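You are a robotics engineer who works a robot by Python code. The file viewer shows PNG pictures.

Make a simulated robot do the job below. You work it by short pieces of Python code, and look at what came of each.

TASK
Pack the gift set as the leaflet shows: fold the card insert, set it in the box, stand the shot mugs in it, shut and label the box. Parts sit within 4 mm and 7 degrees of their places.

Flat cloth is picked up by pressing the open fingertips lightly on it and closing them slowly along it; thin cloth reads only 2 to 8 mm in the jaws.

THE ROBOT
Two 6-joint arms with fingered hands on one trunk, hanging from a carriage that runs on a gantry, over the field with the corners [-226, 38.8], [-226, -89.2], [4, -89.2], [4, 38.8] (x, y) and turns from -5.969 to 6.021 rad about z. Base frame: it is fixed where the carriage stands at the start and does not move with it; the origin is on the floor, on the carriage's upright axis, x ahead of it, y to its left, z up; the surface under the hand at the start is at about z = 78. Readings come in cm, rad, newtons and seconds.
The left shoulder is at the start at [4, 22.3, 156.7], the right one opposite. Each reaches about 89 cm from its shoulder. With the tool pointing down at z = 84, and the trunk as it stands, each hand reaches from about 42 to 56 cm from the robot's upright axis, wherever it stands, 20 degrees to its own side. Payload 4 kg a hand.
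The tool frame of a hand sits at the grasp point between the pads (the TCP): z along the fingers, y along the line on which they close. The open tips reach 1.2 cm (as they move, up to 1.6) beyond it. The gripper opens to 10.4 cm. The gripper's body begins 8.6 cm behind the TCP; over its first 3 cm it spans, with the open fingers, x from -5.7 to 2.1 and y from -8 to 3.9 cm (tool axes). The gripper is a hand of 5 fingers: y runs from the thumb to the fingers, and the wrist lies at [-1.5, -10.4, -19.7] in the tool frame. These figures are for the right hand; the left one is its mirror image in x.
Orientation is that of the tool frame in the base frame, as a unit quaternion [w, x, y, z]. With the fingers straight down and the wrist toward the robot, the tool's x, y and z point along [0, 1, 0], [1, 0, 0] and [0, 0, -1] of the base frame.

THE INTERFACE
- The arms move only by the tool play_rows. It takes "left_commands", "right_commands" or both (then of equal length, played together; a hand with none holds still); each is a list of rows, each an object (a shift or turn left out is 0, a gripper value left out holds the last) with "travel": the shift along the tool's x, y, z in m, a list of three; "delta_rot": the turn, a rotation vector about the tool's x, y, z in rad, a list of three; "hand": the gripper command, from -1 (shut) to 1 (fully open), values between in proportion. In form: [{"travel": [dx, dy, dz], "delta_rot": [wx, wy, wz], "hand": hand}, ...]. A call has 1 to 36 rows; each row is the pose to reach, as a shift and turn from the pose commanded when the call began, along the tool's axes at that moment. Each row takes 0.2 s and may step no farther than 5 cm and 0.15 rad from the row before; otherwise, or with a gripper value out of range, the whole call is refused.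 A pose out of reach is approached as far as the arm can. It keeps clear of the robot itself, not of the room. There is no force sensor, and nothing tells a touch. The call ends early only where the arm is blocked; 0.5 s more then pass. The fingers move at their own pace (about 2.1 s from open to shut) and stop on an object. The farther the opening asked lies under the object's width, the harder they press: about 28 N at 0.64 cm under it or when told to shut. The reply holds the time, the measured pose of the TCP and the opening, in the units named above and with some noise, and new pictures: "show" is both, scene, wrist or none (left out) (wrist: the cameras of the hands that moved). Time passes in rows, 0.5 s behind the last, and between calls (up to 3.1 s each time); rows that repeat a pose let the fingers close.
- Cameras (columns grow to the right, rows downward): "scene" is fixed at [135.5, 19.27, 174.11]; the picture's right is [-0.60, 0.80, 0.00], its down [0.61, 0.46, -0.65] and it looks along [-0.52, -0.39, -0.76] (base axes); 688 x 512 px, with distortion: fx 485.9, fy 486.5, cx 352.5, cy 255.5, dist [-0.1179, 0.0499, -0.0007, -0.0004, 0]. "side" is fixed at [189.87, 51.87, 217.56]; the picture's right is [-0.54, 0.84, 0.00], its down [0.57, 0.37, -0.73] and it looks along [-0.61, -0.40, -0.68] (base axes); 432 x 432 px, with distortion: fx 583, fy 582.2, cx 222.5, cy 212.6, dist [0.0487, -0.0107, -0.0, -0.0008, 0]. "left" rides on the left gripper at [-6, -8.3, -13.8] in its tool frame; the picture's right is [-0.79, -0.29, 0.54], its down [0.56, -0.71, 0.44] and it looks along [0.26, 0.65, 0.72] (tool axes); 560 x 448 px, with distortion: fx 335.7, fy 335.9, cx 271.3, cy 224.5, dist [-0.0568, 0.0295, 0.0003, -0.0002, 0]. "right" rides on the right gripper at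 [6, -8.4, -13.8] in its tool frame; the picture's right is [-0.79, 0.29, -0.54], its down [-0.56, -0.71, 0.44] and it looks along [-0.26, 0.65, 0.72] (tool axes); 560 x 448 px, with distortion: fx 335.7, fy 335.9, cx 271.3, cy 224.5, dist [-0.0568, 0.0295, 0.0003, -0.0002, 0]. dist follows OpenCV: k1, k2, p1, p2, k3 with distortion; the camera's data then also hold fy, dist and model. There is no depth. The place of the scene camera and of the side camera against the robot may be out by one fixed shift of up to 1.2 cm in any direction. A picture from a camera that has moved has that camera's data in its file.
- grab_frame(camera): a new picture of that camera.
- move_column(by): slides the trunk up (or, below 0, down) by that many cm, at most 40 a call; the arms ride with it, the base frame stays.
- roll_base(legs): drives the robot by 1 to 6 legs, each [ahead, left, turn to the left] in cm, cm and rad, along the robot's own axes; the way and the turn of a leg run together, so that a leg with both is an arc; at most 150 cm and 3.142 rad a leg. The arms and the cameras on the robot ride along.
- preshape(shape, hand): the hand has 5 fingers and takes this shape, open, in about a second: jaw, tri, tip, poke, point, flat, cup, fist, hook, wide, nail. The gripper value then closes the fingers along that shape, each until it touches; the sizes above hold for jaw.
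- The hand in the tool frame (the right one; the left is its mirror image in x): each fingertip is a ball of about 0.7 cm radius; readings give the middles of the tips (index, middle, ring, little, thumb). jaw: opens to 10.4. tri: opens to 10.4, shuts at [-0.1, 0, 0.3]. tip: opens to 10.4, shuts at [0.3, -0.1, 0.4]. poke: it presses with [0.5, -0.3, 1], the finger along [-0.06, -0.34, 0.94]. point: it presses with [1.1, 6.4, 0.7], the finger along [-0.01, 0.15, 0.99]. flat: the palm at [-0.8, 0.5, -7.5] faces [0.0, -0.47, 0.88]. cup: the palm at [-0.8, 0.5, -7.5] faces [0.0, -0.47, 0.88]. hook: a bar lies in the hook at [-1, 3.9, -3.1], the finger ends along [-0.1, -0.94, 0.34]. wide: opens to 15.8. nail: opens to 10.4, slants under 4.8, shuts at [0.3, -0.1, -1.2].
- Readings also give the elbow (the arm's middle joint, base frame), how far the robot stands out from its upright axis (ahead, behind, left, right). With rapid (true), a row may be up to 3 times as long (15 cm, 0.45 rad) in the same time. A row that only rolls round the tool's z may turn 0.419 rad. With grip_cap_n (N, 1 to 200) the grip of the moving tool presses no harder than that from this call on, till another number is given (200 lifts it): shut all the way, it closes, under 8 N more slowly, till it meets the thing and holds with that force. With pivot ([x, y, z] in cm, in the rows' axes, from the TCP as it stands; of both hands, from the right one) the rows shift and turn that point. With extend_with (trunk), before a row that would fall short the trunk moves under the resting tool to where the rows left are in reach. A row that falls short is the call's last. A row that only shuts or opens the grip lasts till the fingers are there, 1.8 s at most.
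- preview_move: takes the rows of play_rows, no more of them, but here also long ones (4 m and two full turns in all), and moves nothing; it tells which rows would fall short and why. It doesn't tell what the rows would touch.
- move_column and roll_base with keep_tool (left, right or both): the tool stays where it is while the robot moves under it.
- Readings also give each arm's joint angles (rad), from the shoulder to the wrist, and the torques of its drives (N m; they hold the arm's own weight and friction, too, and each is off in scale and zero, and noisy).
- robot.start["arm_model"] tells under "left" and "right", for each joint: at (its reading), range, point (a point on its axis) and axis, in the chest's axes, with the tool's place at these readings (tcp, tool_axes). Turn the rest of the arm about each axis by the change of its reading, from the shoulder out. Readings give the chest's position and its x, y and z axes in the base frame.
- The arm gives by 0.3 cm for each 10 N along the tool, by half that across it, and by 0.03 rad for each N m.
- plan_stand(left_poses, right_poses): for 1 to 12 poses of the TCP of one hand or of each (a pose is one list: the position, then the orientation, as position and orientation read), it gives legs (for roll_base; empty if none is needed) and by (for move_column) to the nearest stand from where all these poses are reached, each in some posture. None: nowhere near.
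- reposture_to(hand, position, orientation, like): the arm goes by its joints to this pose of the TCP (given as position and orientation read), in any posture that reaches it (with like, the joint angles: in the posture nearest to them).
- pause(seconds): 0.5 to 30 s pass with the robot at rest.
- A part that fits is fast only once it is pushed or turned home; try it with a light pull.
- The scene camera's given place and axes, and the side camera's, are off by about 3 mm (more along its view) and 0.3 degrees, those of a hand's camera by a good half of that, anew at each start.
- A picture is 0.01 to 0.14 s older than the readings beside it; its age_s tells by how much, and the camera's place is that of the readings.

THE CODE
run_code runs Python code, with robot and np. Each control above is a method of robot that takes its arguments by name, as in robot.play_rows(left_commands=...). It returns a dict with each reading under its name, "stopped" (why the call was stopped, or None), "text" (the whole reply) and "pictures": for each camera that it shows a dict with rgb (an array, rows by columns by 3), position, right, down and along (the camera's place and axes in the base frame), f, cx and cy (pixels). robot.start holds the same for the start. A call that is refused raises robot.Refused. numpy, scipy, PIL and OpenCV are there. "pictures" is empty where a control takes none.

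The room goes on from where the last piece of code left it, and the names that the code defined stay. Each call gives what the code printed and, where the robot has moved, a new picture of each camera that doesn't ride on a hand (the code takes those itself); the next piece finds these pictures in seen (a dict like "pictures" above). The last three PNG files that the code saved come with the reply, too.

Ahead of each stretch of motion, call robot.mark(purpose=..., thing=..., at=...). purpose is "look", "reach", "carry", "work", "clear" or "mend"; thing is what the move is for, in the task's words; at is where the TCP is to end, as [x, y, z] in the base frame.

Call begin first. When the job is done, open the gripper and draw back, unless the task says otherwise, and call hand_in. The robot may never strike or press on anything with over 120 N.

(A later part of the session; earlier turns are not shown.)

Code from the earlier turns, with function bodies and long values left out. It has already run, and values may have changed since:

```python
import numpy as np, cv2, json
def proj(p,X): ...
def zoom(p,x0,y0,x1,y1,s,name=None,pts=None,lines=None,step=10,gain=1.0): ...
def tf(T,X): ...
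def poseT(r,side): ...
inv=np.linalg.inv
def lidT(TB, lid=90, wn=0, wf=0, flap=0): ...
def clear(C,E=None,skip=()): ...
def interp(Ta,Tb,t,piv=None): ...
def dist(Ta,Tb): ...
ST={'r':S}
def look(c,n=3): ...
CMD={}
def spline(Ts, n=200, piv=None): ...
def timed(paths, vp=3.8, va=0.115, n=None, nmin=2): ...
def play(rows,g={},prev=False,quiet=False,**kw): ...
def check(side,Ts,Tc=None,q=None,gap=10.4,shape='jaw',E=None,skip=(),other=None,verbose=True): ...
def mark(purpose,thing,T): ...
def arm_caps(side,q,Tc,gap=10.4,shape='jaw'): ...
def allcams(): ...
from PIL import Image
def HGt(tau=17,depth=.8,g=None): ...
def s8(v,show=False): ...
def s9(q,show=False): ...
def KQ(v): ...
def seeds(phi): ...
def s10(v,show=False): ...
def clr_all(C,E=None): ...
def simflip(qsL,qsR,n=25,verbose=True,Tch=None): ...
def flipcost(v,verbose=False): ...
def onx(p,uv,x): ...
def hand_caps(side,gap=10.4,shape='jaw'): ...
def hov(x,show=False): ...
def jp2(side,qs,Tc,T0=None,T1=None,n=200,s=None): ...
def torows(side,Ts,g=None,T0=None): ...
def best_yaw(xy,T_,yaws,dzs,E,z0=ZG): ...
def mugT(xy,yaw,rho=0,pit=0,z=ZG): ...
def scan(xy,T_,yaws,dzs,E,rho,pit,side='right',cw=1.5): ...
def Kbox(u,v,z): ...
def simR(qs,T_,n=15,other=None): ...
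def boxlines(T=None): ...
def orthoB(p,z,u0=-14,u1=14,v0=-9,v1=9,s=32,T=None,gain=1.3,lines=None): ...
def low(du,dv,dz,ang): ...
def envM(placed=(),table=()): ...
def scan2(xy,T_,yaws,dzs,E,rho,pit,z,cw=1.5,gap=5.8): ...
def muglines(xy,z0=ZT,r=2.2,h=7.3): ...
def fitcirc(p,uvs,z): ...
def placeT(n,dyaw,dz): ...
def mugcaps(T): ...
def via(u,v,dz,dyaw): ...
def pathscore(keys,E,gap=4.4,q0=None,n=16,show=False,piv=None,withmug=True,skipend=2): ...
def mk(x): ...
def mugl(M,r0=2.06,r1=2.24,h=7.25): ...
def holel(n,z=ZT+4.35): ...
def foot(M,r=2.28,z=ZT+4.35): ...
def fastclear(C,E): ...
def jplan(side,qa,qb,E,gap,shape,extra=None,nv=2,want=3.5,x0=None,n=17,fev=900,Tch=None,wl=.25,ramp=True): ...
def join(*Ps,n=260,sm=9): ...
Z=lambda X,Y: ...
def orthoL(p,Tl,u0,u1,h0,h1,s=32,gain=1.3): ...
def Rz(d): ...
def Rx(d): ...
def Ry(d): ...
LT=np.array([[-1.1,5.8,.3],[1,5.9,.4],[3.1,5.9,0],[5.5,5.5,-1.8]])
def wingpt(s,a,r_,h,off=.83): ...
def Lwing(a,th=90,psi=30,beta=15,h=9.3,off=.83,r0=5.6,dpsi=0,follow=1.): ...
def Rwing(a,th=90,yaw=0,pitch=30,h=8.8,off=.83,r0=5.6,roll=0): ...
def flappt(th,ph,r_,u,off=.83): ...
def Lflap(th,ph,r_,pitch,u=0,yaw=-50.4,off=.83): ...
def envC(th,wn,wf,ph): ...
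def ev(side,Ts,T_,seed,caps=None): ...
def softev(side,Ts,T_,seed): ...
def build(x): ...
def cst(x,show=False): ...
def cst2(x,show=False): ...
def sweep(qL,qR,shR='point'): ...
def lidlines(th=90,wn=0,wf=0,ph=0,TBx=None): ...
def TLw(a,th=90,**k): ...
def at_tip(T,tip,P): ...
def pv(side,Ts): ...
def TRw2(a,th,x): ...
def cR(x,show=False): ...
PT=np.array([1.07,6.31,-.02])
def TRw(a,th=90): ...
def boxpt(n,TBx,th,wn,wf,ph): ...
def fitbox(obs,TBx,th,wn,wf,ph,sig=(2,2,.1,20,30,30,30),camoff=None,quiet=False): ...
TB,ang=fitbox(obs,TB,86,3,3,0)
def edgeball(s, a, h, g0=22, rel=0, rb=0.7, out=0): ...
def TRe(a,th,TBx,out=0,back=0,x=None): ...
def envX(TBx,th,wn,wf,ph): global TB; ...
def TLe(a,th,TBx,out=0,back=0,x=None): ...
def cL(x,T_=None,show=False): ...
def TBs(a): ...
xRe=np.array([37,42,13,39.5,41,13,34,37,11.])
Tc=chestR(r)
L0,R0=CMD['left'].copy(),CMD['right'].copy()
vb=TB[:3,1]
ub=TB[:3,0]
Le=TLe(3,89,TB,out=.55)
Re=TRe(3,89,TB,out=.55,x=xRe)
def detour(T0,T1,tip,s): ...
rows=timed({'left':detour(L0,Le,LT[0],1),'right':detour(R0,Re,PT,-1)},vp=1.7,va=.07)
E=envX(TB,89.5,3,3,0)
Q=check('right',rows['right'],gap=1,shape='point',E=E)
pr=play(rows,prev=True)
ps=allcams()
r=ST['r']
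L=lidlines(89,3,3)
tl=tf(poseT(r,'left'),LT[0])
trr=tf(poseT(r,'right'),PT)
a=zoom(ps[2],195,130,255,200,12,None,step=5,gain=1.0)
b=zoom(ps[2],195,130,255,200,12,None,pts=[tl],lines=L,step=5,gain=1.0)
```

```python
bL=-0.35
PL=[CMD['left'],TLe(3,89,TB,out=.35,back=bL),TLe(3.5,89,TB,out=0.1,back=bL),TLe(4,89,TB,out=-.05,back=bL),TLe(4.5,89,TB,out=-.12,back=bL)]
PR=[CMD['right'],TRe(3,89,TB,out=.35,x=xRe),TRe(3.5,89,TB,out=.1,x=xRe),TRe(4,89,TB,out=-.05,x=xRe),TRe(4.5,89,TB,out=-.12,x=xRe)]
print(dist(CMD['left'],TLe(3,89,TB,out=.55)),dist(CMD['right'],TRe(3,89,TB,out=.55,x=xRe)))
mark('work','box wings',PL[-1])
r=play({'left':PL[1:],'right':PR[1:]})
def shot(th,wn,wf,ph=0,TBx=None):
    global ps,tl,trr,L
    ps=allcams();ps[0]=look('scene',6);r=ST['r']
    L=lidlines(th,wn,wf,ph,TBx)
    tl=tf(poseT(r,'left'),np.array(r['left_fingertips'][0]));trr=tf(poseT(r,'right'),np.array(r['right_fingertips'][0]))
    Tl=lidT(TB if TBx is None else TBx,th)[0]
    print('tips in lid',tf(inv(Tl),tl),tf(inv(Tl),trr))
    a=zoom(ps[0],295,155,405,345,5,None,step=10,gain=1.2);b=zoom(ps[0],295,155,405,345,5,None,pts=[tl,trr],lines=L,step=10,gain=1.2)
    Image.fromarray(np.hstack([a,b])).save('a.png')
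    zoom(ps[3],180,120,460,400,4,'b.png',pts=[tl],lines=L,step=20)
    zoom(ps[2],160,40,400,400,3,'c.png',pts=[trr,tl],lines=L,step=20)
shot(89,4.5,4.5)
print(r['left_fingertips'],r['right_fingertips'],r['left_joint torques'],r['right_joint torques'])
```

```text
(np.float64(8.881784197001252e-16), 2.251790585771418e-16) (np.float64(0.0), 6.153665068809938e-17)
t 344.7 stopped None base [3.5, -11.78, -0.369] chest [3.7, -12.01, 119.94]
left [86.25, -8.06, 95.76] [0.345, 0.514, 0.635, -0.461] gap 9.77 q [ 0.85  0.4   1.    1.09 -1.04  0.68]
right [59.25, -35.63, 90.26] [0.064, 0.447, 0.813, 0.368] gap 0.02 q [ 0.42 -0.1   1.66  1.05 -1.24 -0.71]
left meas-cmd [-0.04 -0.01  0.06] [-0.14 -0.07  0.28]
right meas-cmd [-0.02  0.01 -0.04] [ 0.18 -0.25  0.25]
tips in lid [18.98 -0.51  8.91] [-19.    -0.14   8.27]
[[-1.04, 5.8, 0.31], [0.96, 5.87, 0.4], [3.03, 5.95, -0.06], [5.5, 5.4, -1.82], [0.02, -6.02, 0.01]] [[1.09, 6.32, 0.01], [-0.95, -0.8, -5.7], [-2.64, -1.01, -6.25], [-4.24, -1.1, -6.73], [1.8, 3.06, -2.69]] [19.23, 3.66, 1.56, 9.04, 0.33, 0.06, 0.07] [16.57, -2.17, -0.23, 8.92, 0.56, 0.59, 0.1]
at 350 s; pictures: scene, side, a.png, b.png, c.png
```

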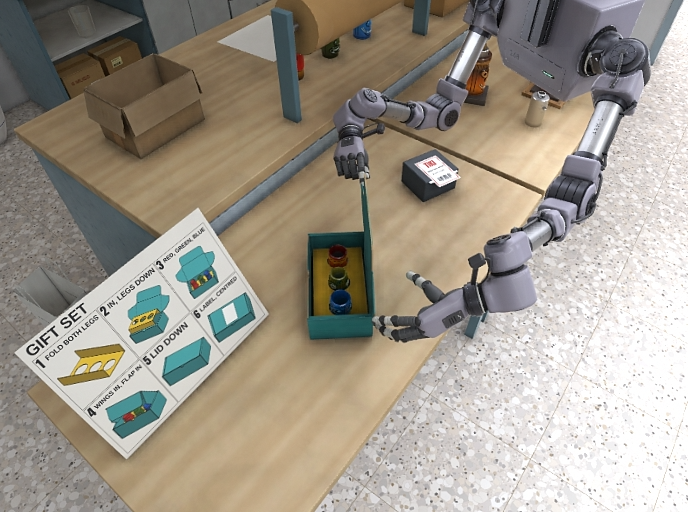

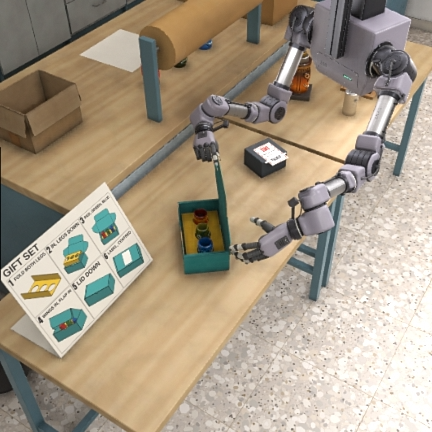

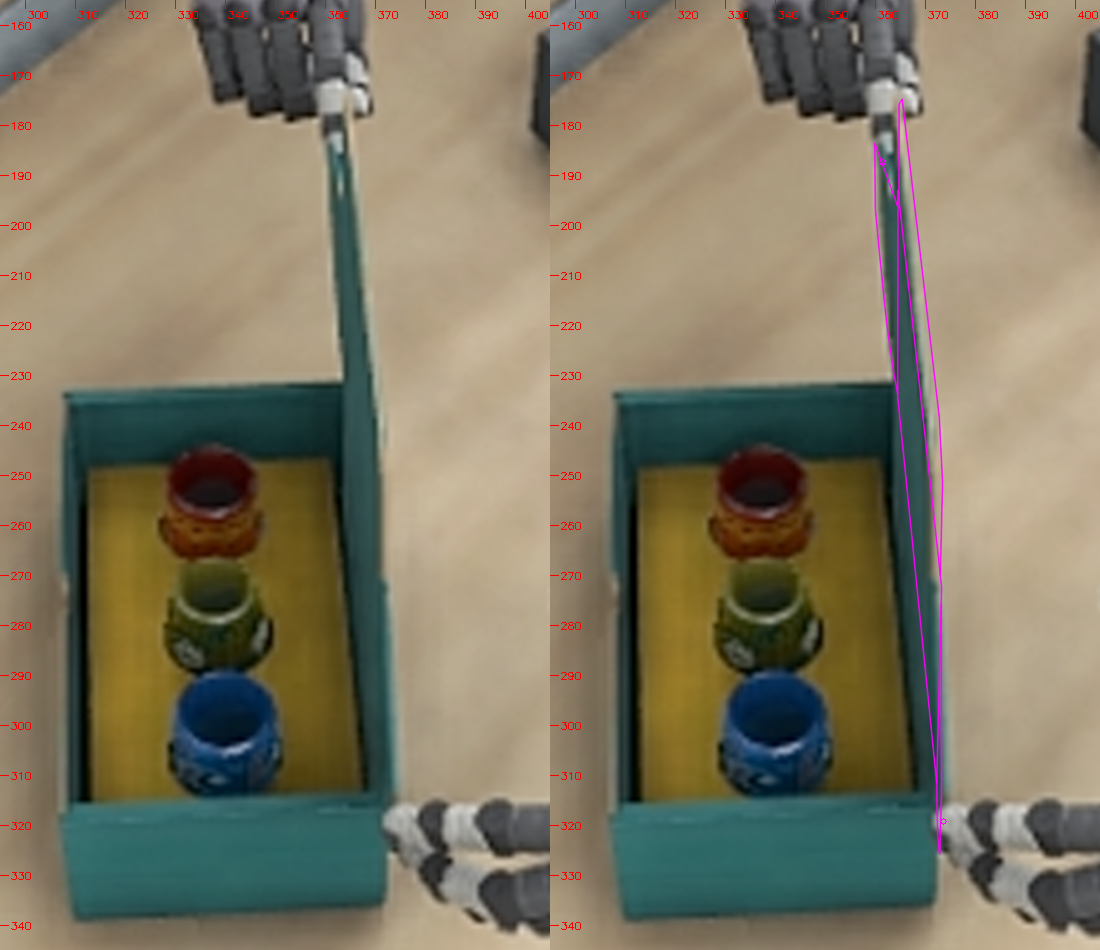

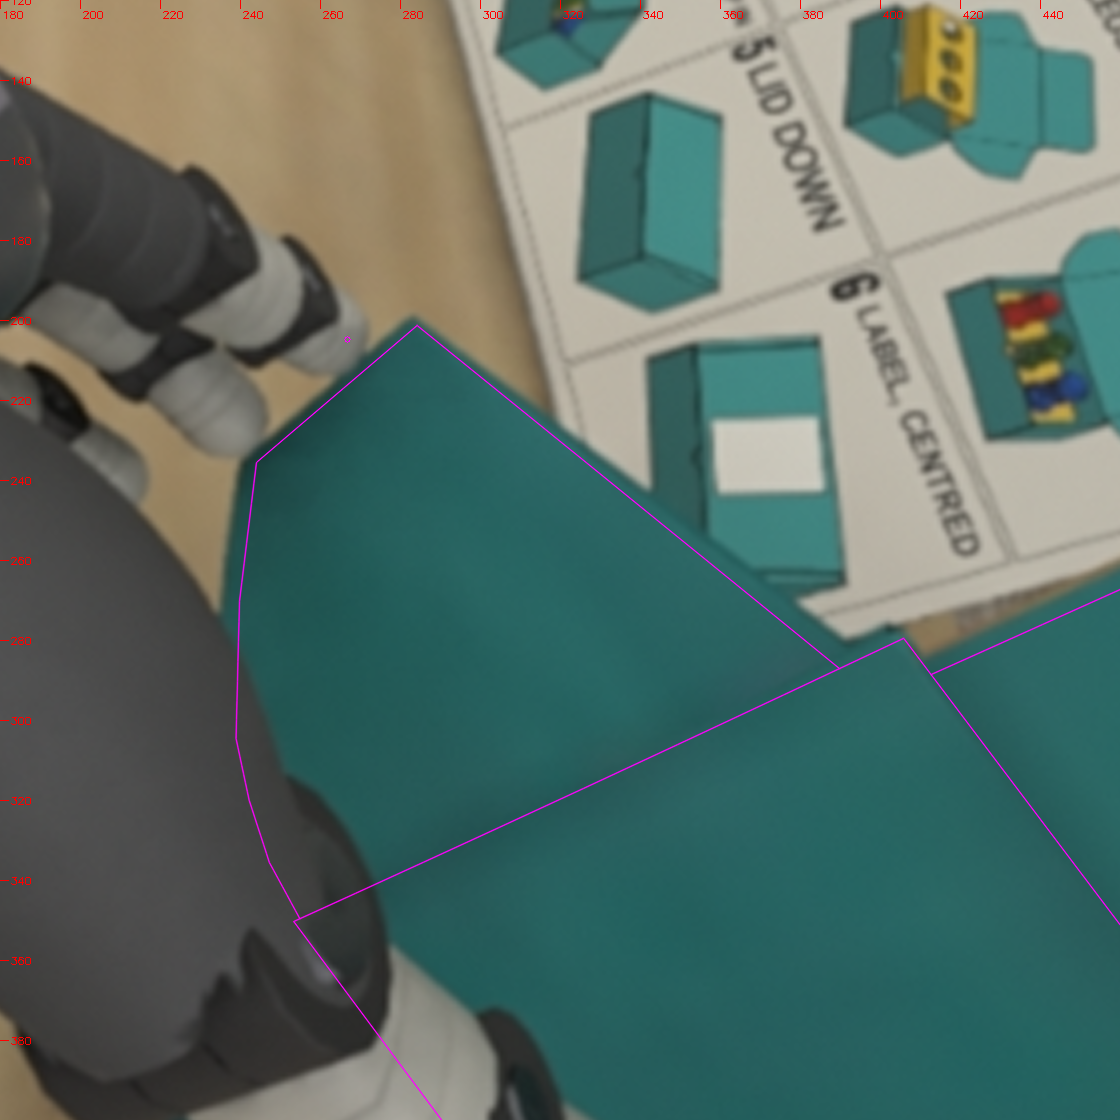

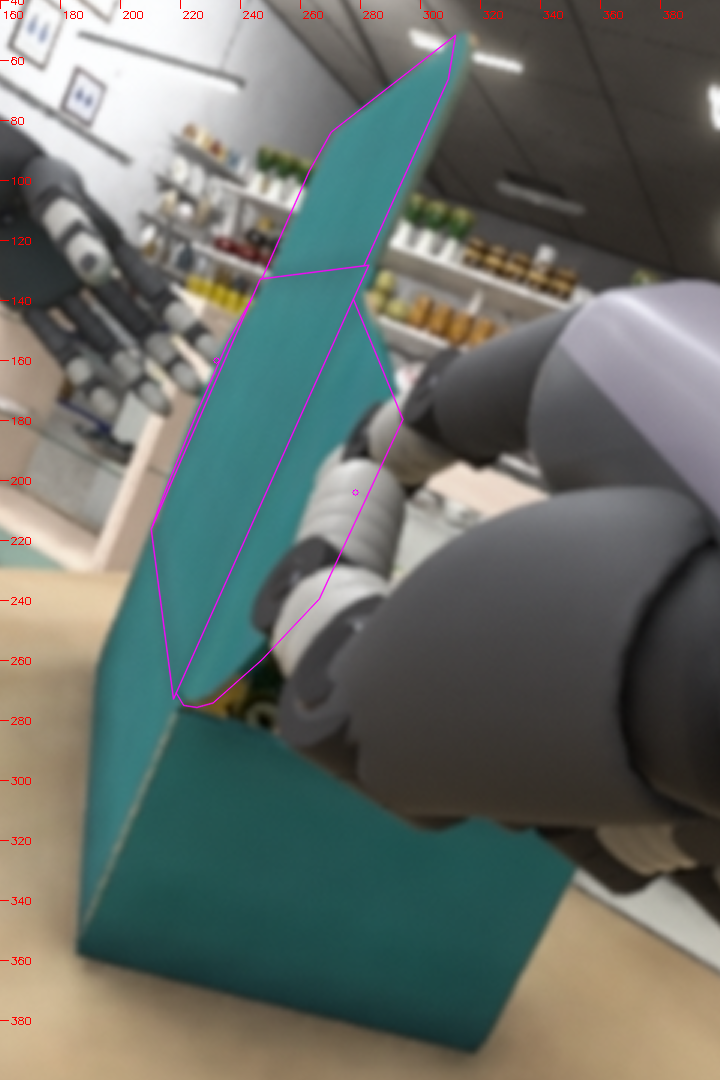

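```python
a=zoom(ps[0],345,165,380,215,20,None,step=5,gain=1.2)
b=zoom(ps[0],345,165,380,215,20,None,pts=[trr],lines=L,step=5,gain=1.2)
Image.fromarray(np.hstack([a,b])).save('a.png')
a=zoom(ps[1],200,148,230,188,22,None,step=5,gain=1.2)
b=zoom(ps[1],200,148,230,188,22,None,pts=[trr],lines=L,step=5,gain=1.2)
Image.fromarray(np.hstack([a,b])).save('b.png')
a=zoom(ps[2],255,120,325,230,9,None,step=5,gain=1.0)
b=zoom(ps[2],255,120,325,230,9,None,pts=[trr],lines=L,step=5,gain=1.0)
Image.fromarray(np.hstack([a,b])).save('c.png')
```

```text
at 350 s; pictures: a.png, b.png, c.png
```

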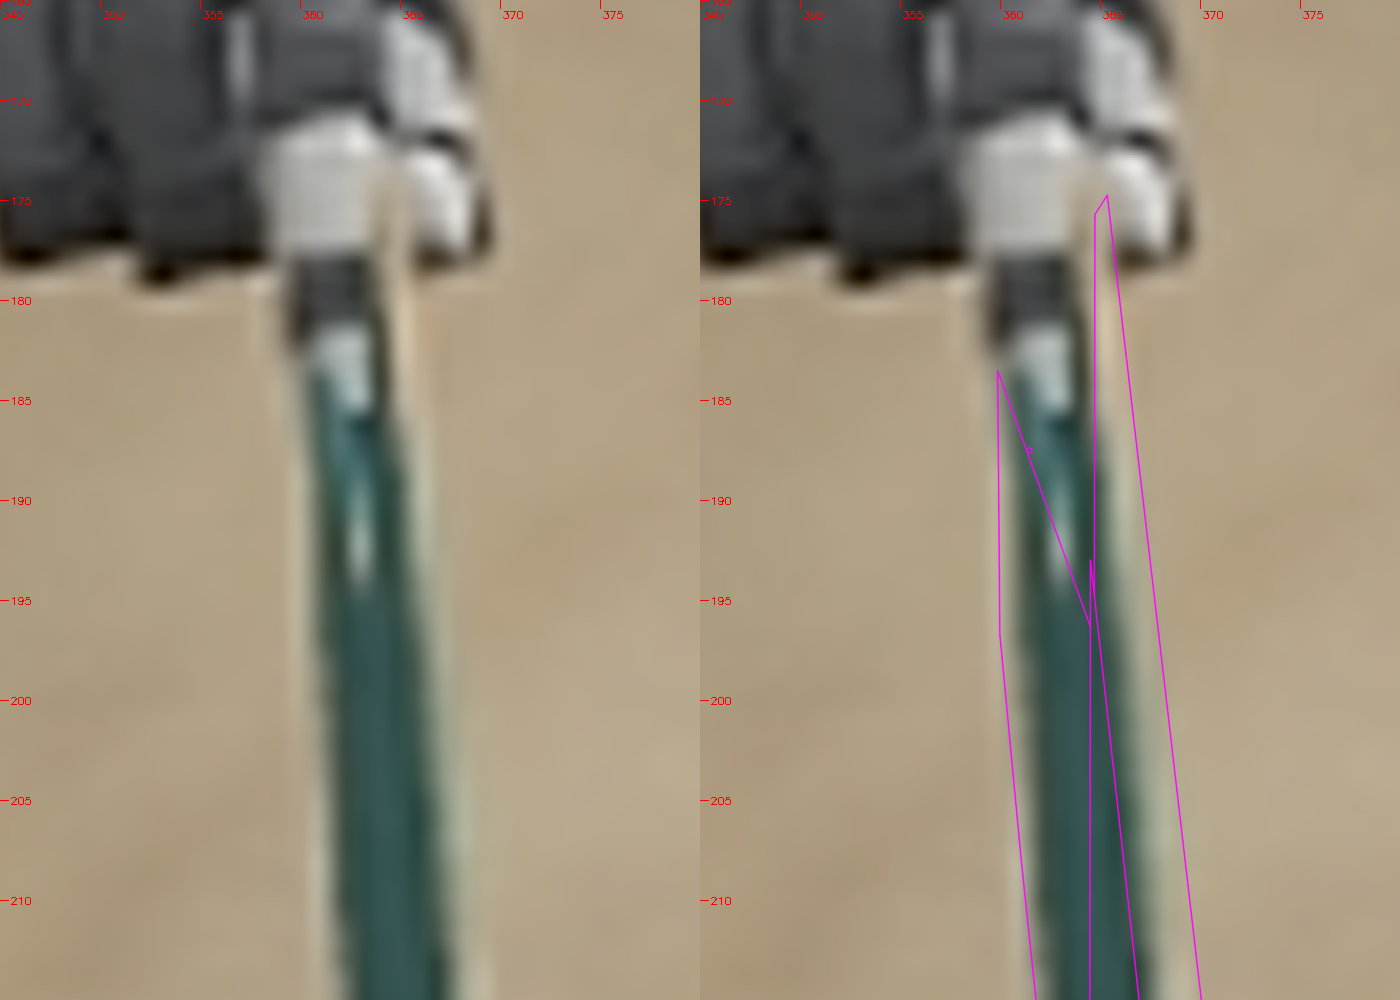

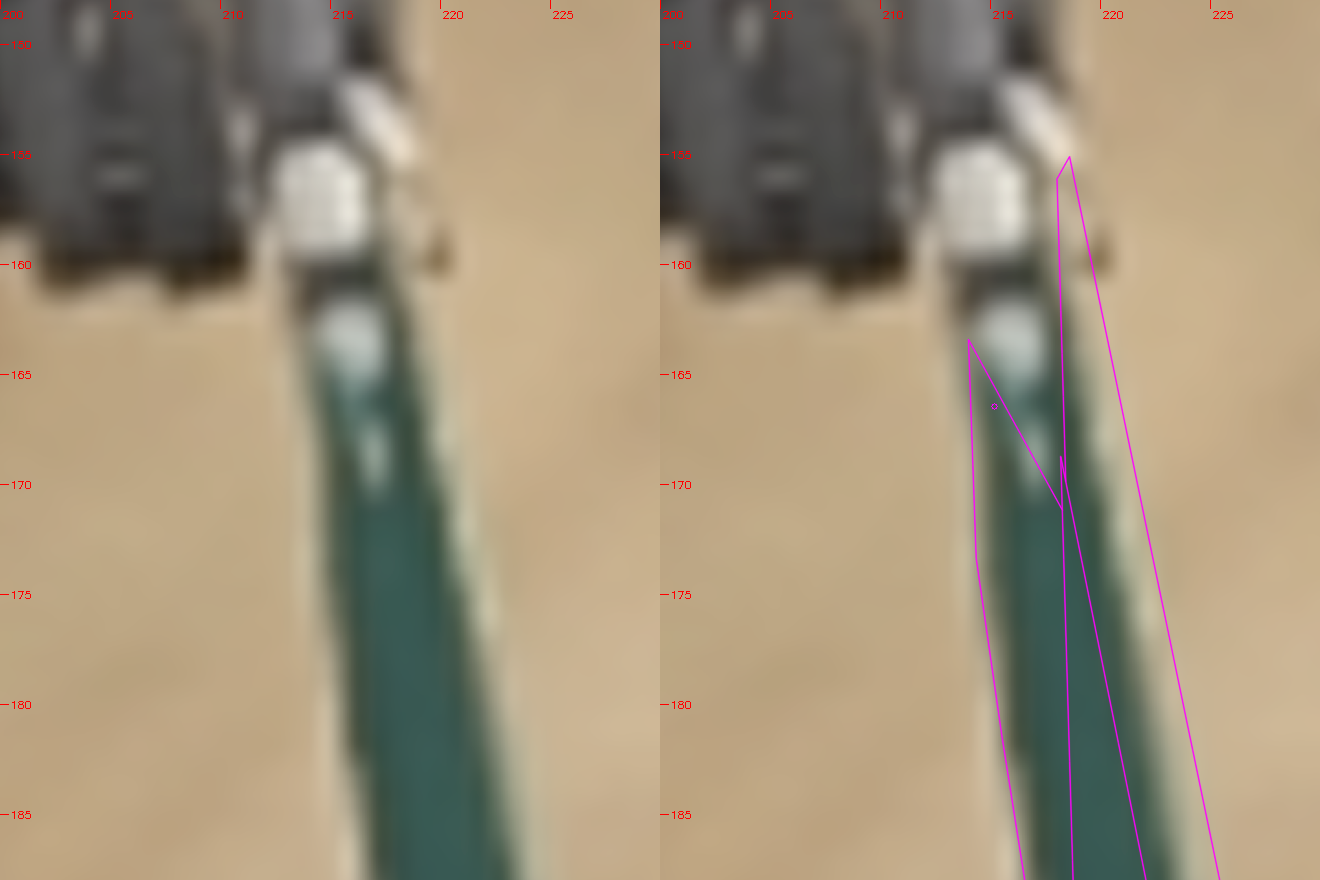

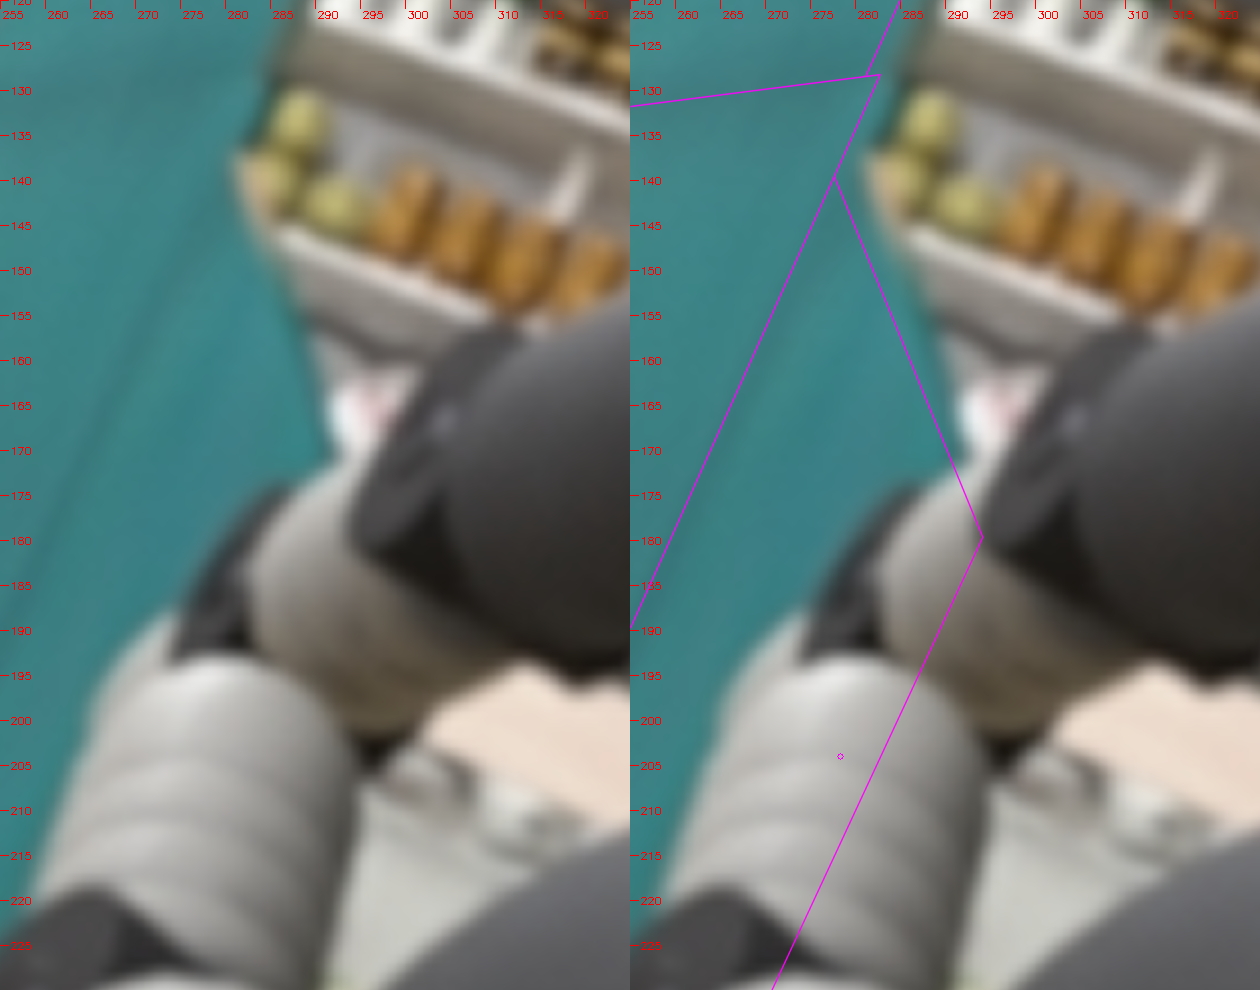

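```python
ps0=ps
PL=[TLe(5.2,89,TB,out=-.24,back=bL),TLe(6,89,TB,out=-.33,back=bL)]
PR=[TRe(5.2,89,TB,out=-.24,back=.04,x=xRe),TRe(6,89,TB,out=-.33,back=.08,x=xRe)]
r=play({'left':PL,'right':PR})
shot(89,6,6)
print(r['left_fingertips'],r['right_fingertips'],r['left_joint torques'],r['right_joint torques'])
```

```text
t 352.6 stopped None base [3.5, -11.78, -0.369] chest [3.7, -12.02, 119.94]
left [86.17, -8.11, 95.67] [0.345, 0.514, 0.635, -0.461] gap 9.64 q [ 0.85  0.39  1.    1.09 -1.04  0.68]
right [59.33, -35.66, 90.32] [0.066, 0.447, 0.812, 0.369] gap 9.61 q [ 0.42 -0.1   1.65  1.05 -1.24 -0.72]
left meas-cmd [-0.07  0.21 -0.02] [-0.08  0.    0.39]
right meas-cmd [-0.18 -0.08  0.02] [ 0.22 -0.5   0.08]
tips in lid [19.1  -0.57  8.86] [-19.09  -0.25   8.29]
[[-1.1, 6.0, 0.21], [0.96, 5.87, 0.4], [3.03, 5.95, -0.06], [5.5, 5.4, -1.82], [0.02, -6.02, 0.01]] [[1.04, 6.2, -0.03], [-0.95, -0.8, -5.7], [-2.64, -1.01, -6.25], [-4.24, -1.1, -6.73], [1.8, 3.06, -2.69]] [18.94, 3.81, 1.71, 8.54, 0.47, -0.15, 0.0] [17.57, -3.57, -0.36, 7.8, 0.48, 0.55, 0.13]
at 353 s; pictures: scene, side, a.png, b.png, c.png
```

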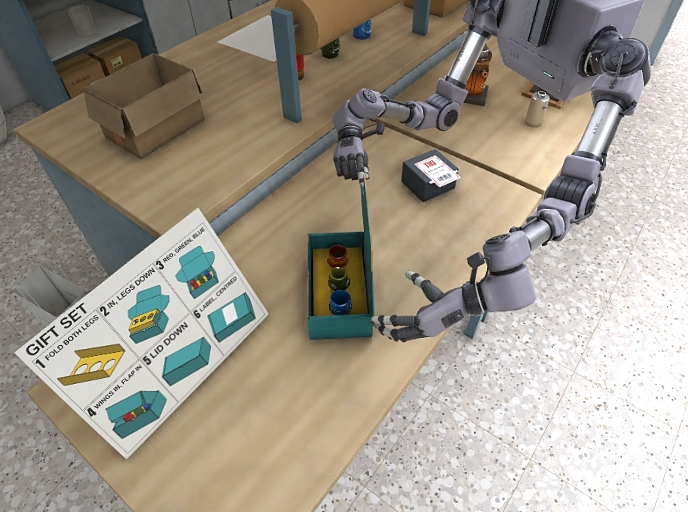

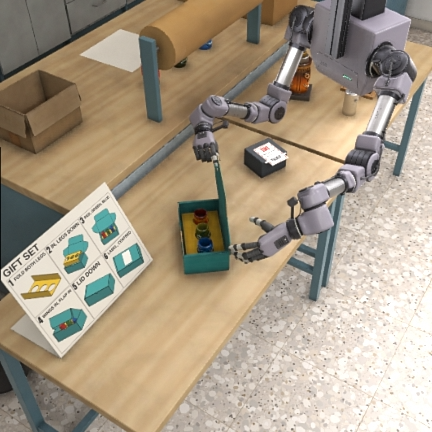

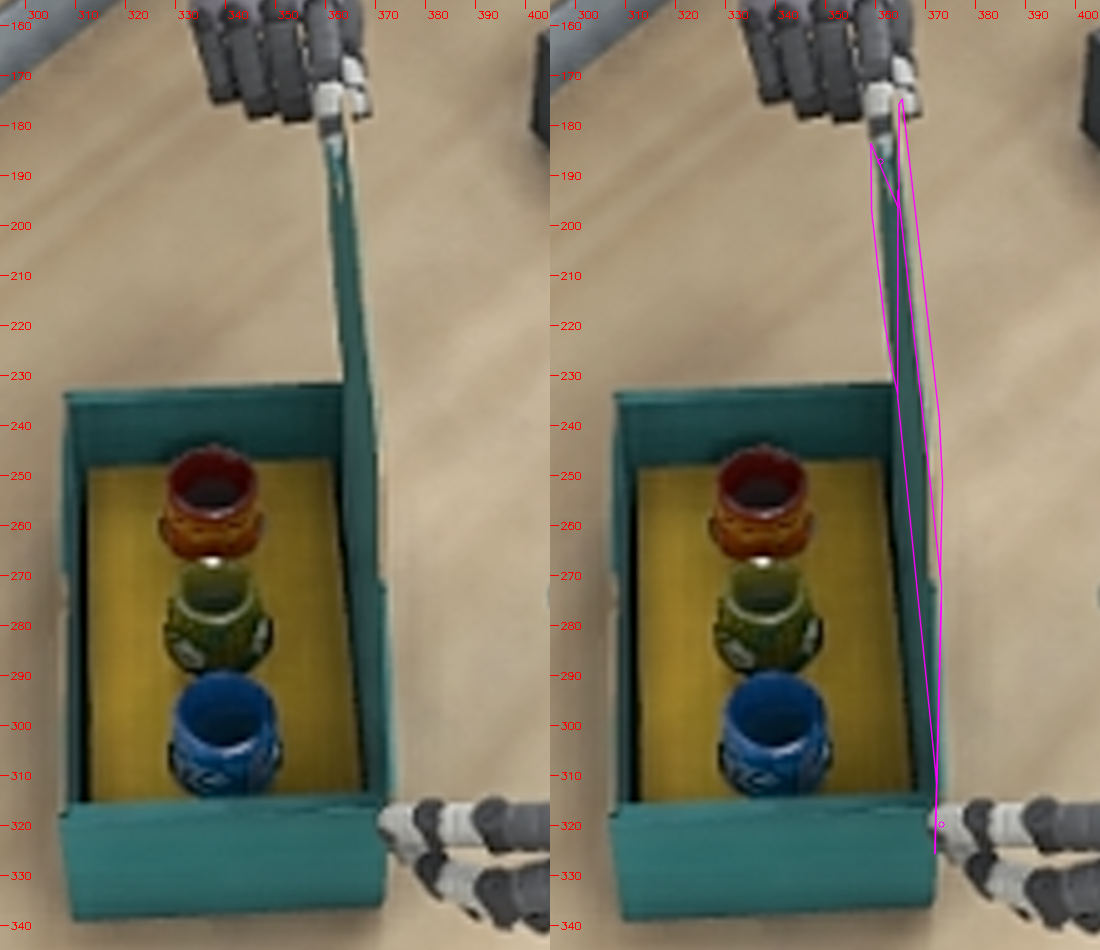

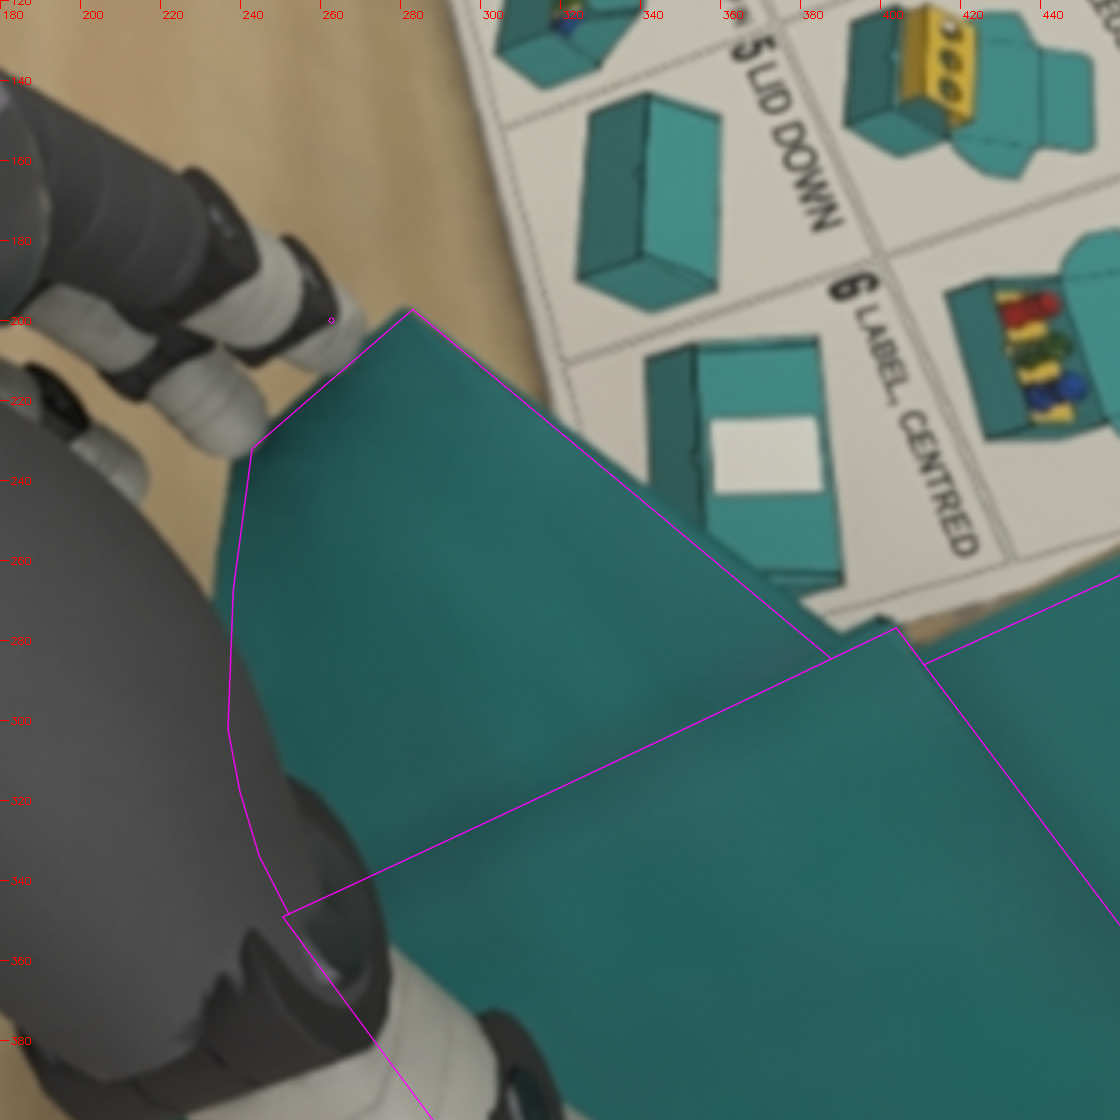

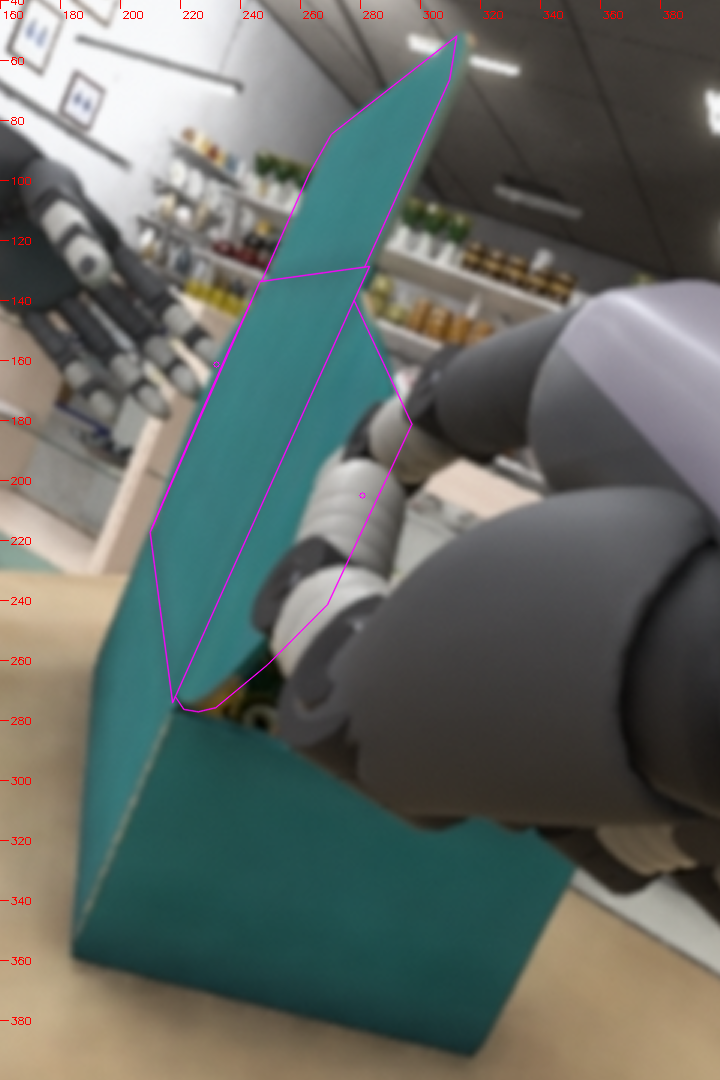

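```python
As=[8,11,15,19,23,27,30]
PL=[TLe(a,89,TB,out=-.36,back=bL) for a in As]
PR=[TRe(a,89,TB,out=-.36,back=.08,x=xRe) for a in As]
mark('work','box wings',PL[-1])
r=play({'left':PL,'right':PR})
shot(89,32,32)
print(r['left_fingertips'],r['right_fingertips'],r['left_joint torques'],r['right_joint torques'])
```

```text
t 355.3 stopped None base [3.5, -11.78, -0.369] chest [3.74, -12.02, 119.94]
left [87.43, -10.76, 95.55] [0.35, 0.527, 0.62, -0.465] gap 9.59 q [ 0.95  0.35  0.82  1.12 -1.    0.55]
right [61.98, -37.09, 90.28] [0.062, 0.444, 0.815, 0.367] gap 0.0 q [ 0.52 -0.07  1.51  1.09 -1.22 -0.76]
left meas-cmd [0.02 0.16 0.03] [ 0.03 -0.28  0.46]
right meas-cmd [-0.1   0.13  0.01] [ 0.24 -0.32 -0.01]
tips in lid [17.23 -2.99  8.93] [-17.84  -2.95   8.56]
[[-0.94, 4.91, 0.48], [0.96, 5.87, 0.4], [3.03, 5.95, -0.06], [5.5, 5.4, -1.82], [0.02, -6.02, 0.01]] [[1.17, 6.47, -0.15], [-0.95, -0.8, -5.7], [-2.64, -1.01, -6.25], [-4.24, -1.1, -6.73], [1.8, 3.06, -2.69]] [19.56, 1.16, 1.53, 8.27, 0.66, -0.9, -0.05] [18.77, -2.91, 0.03, 8.82, 0.62, 0.56, 0.16]
at 360 s; pictures: scene, side, a.png, b.png, c.png
```

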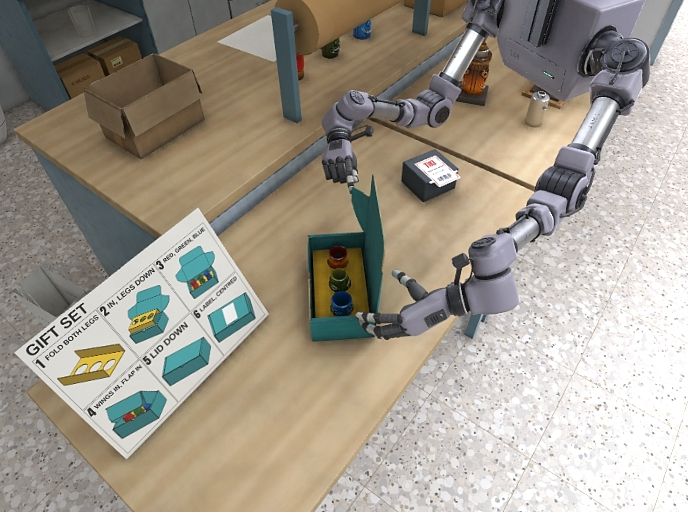

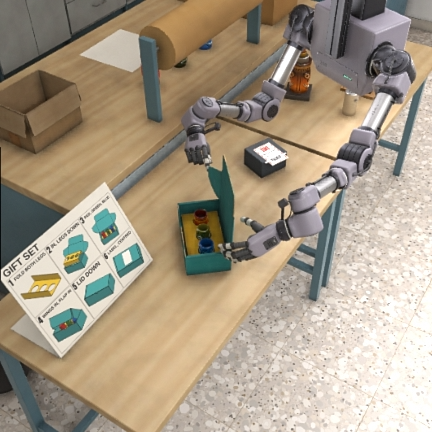

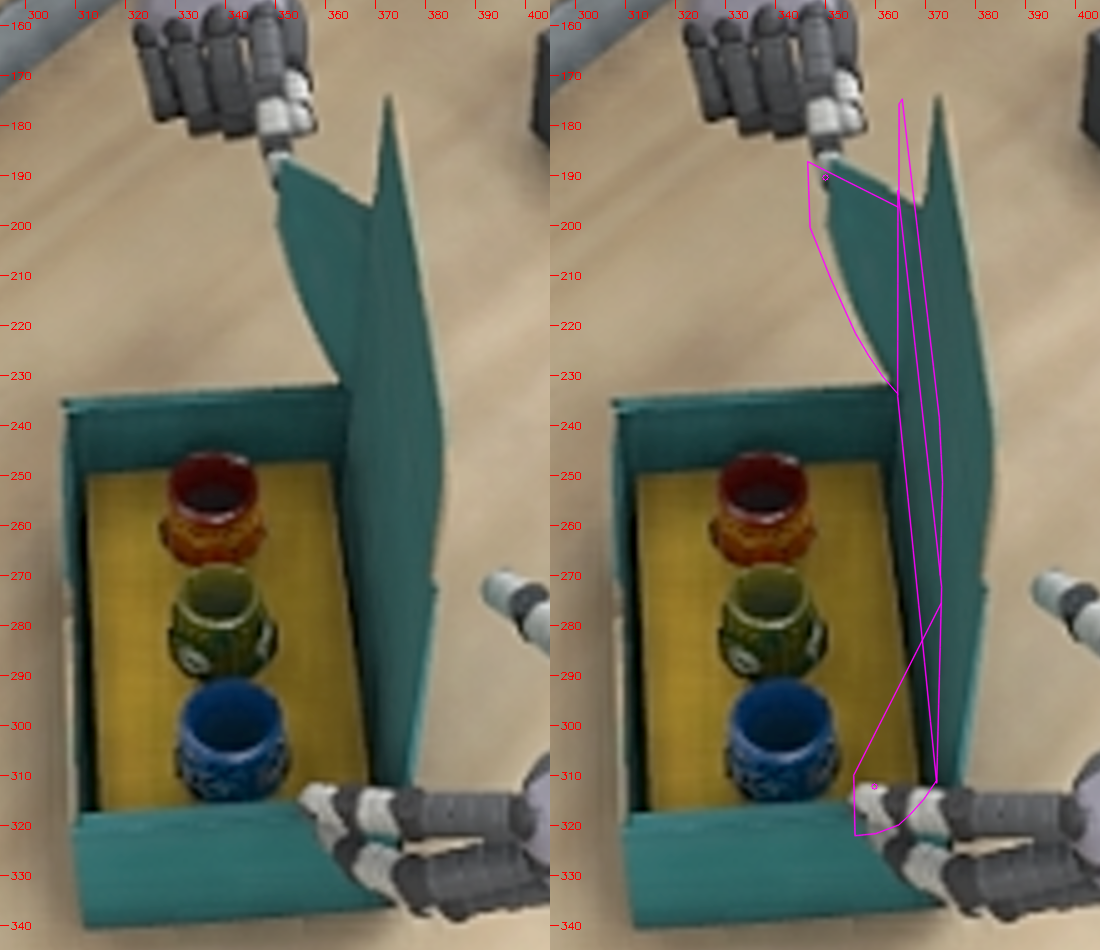

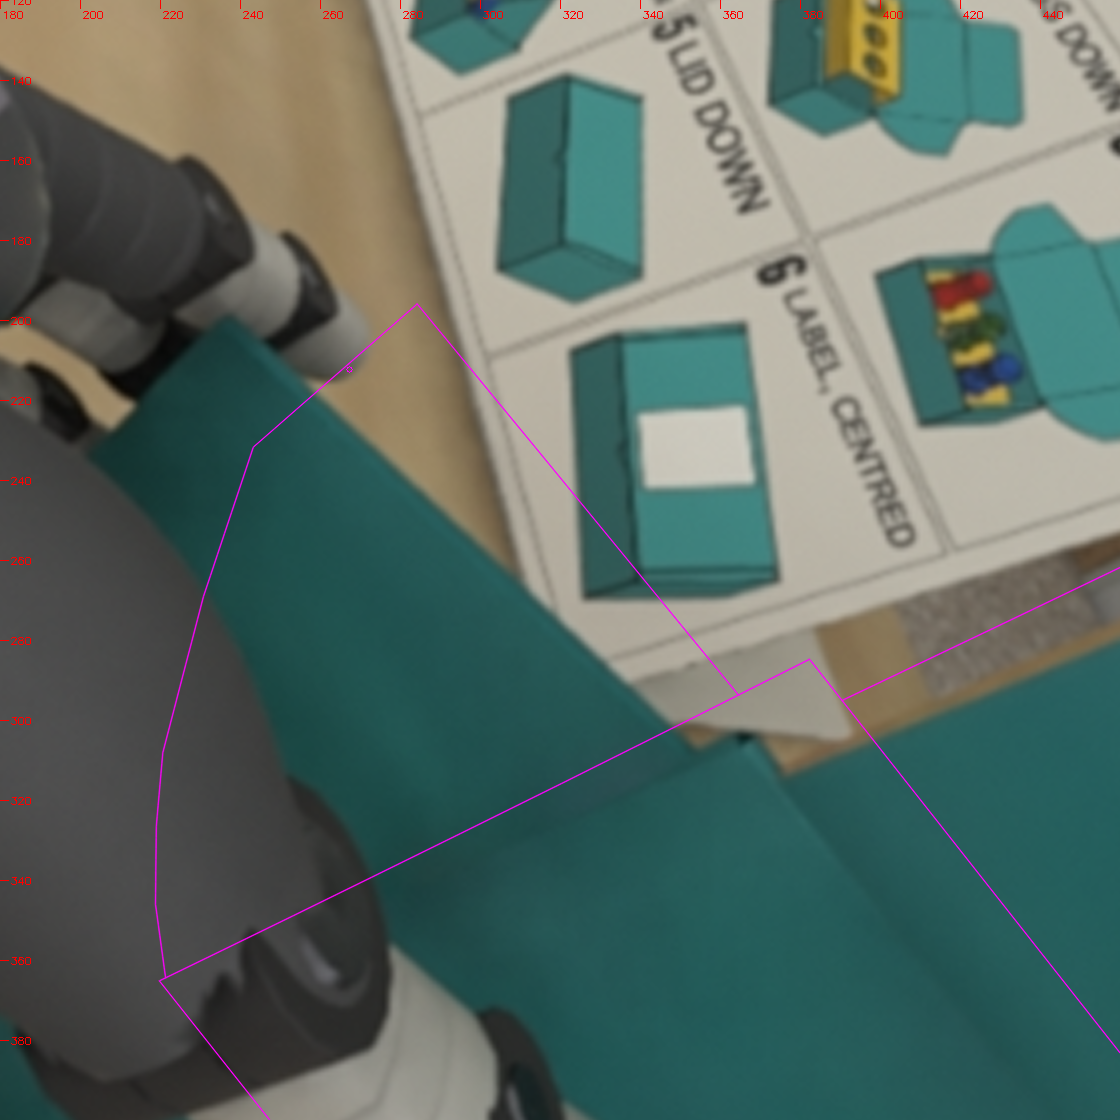

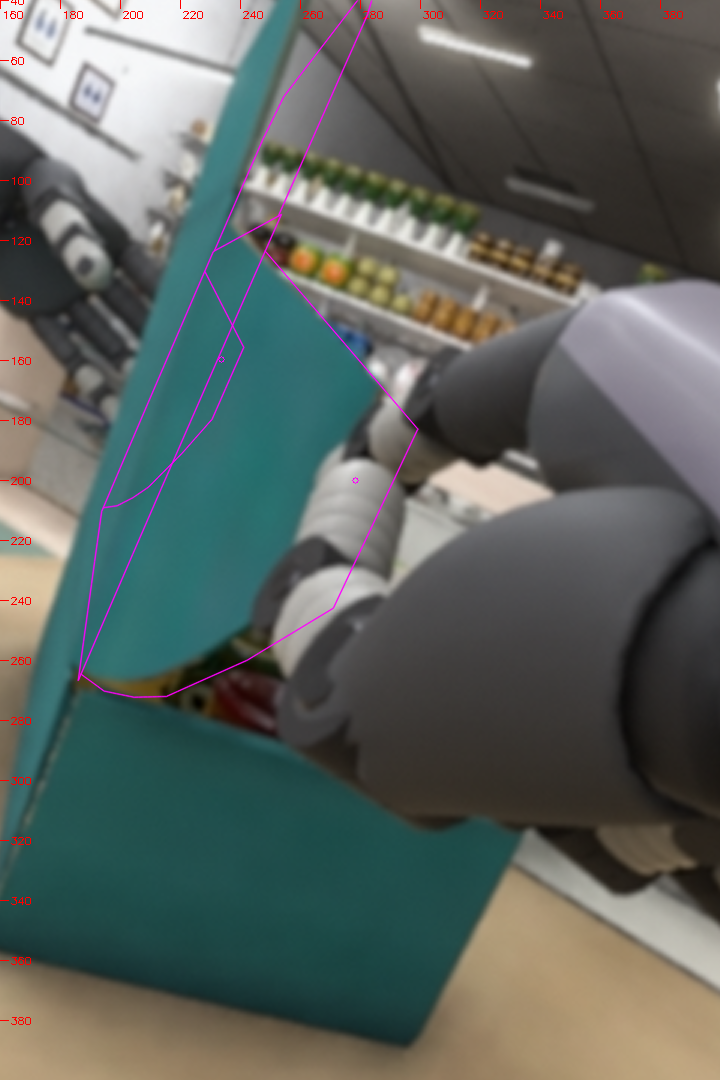

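```python
zoom(ps[3],100,100,460,448,3,'a.png',step=20,gain=1.4)
a=zoom(ps[0],335,255,415,350,12,'b.png',step=5,gain=1.3)
a=zoom(ps[1],195,200,260,280,14,'c.png',step=5,gain=1.3)
```

```text
at 360 s; pictures: a.png, b.png, c.png
```

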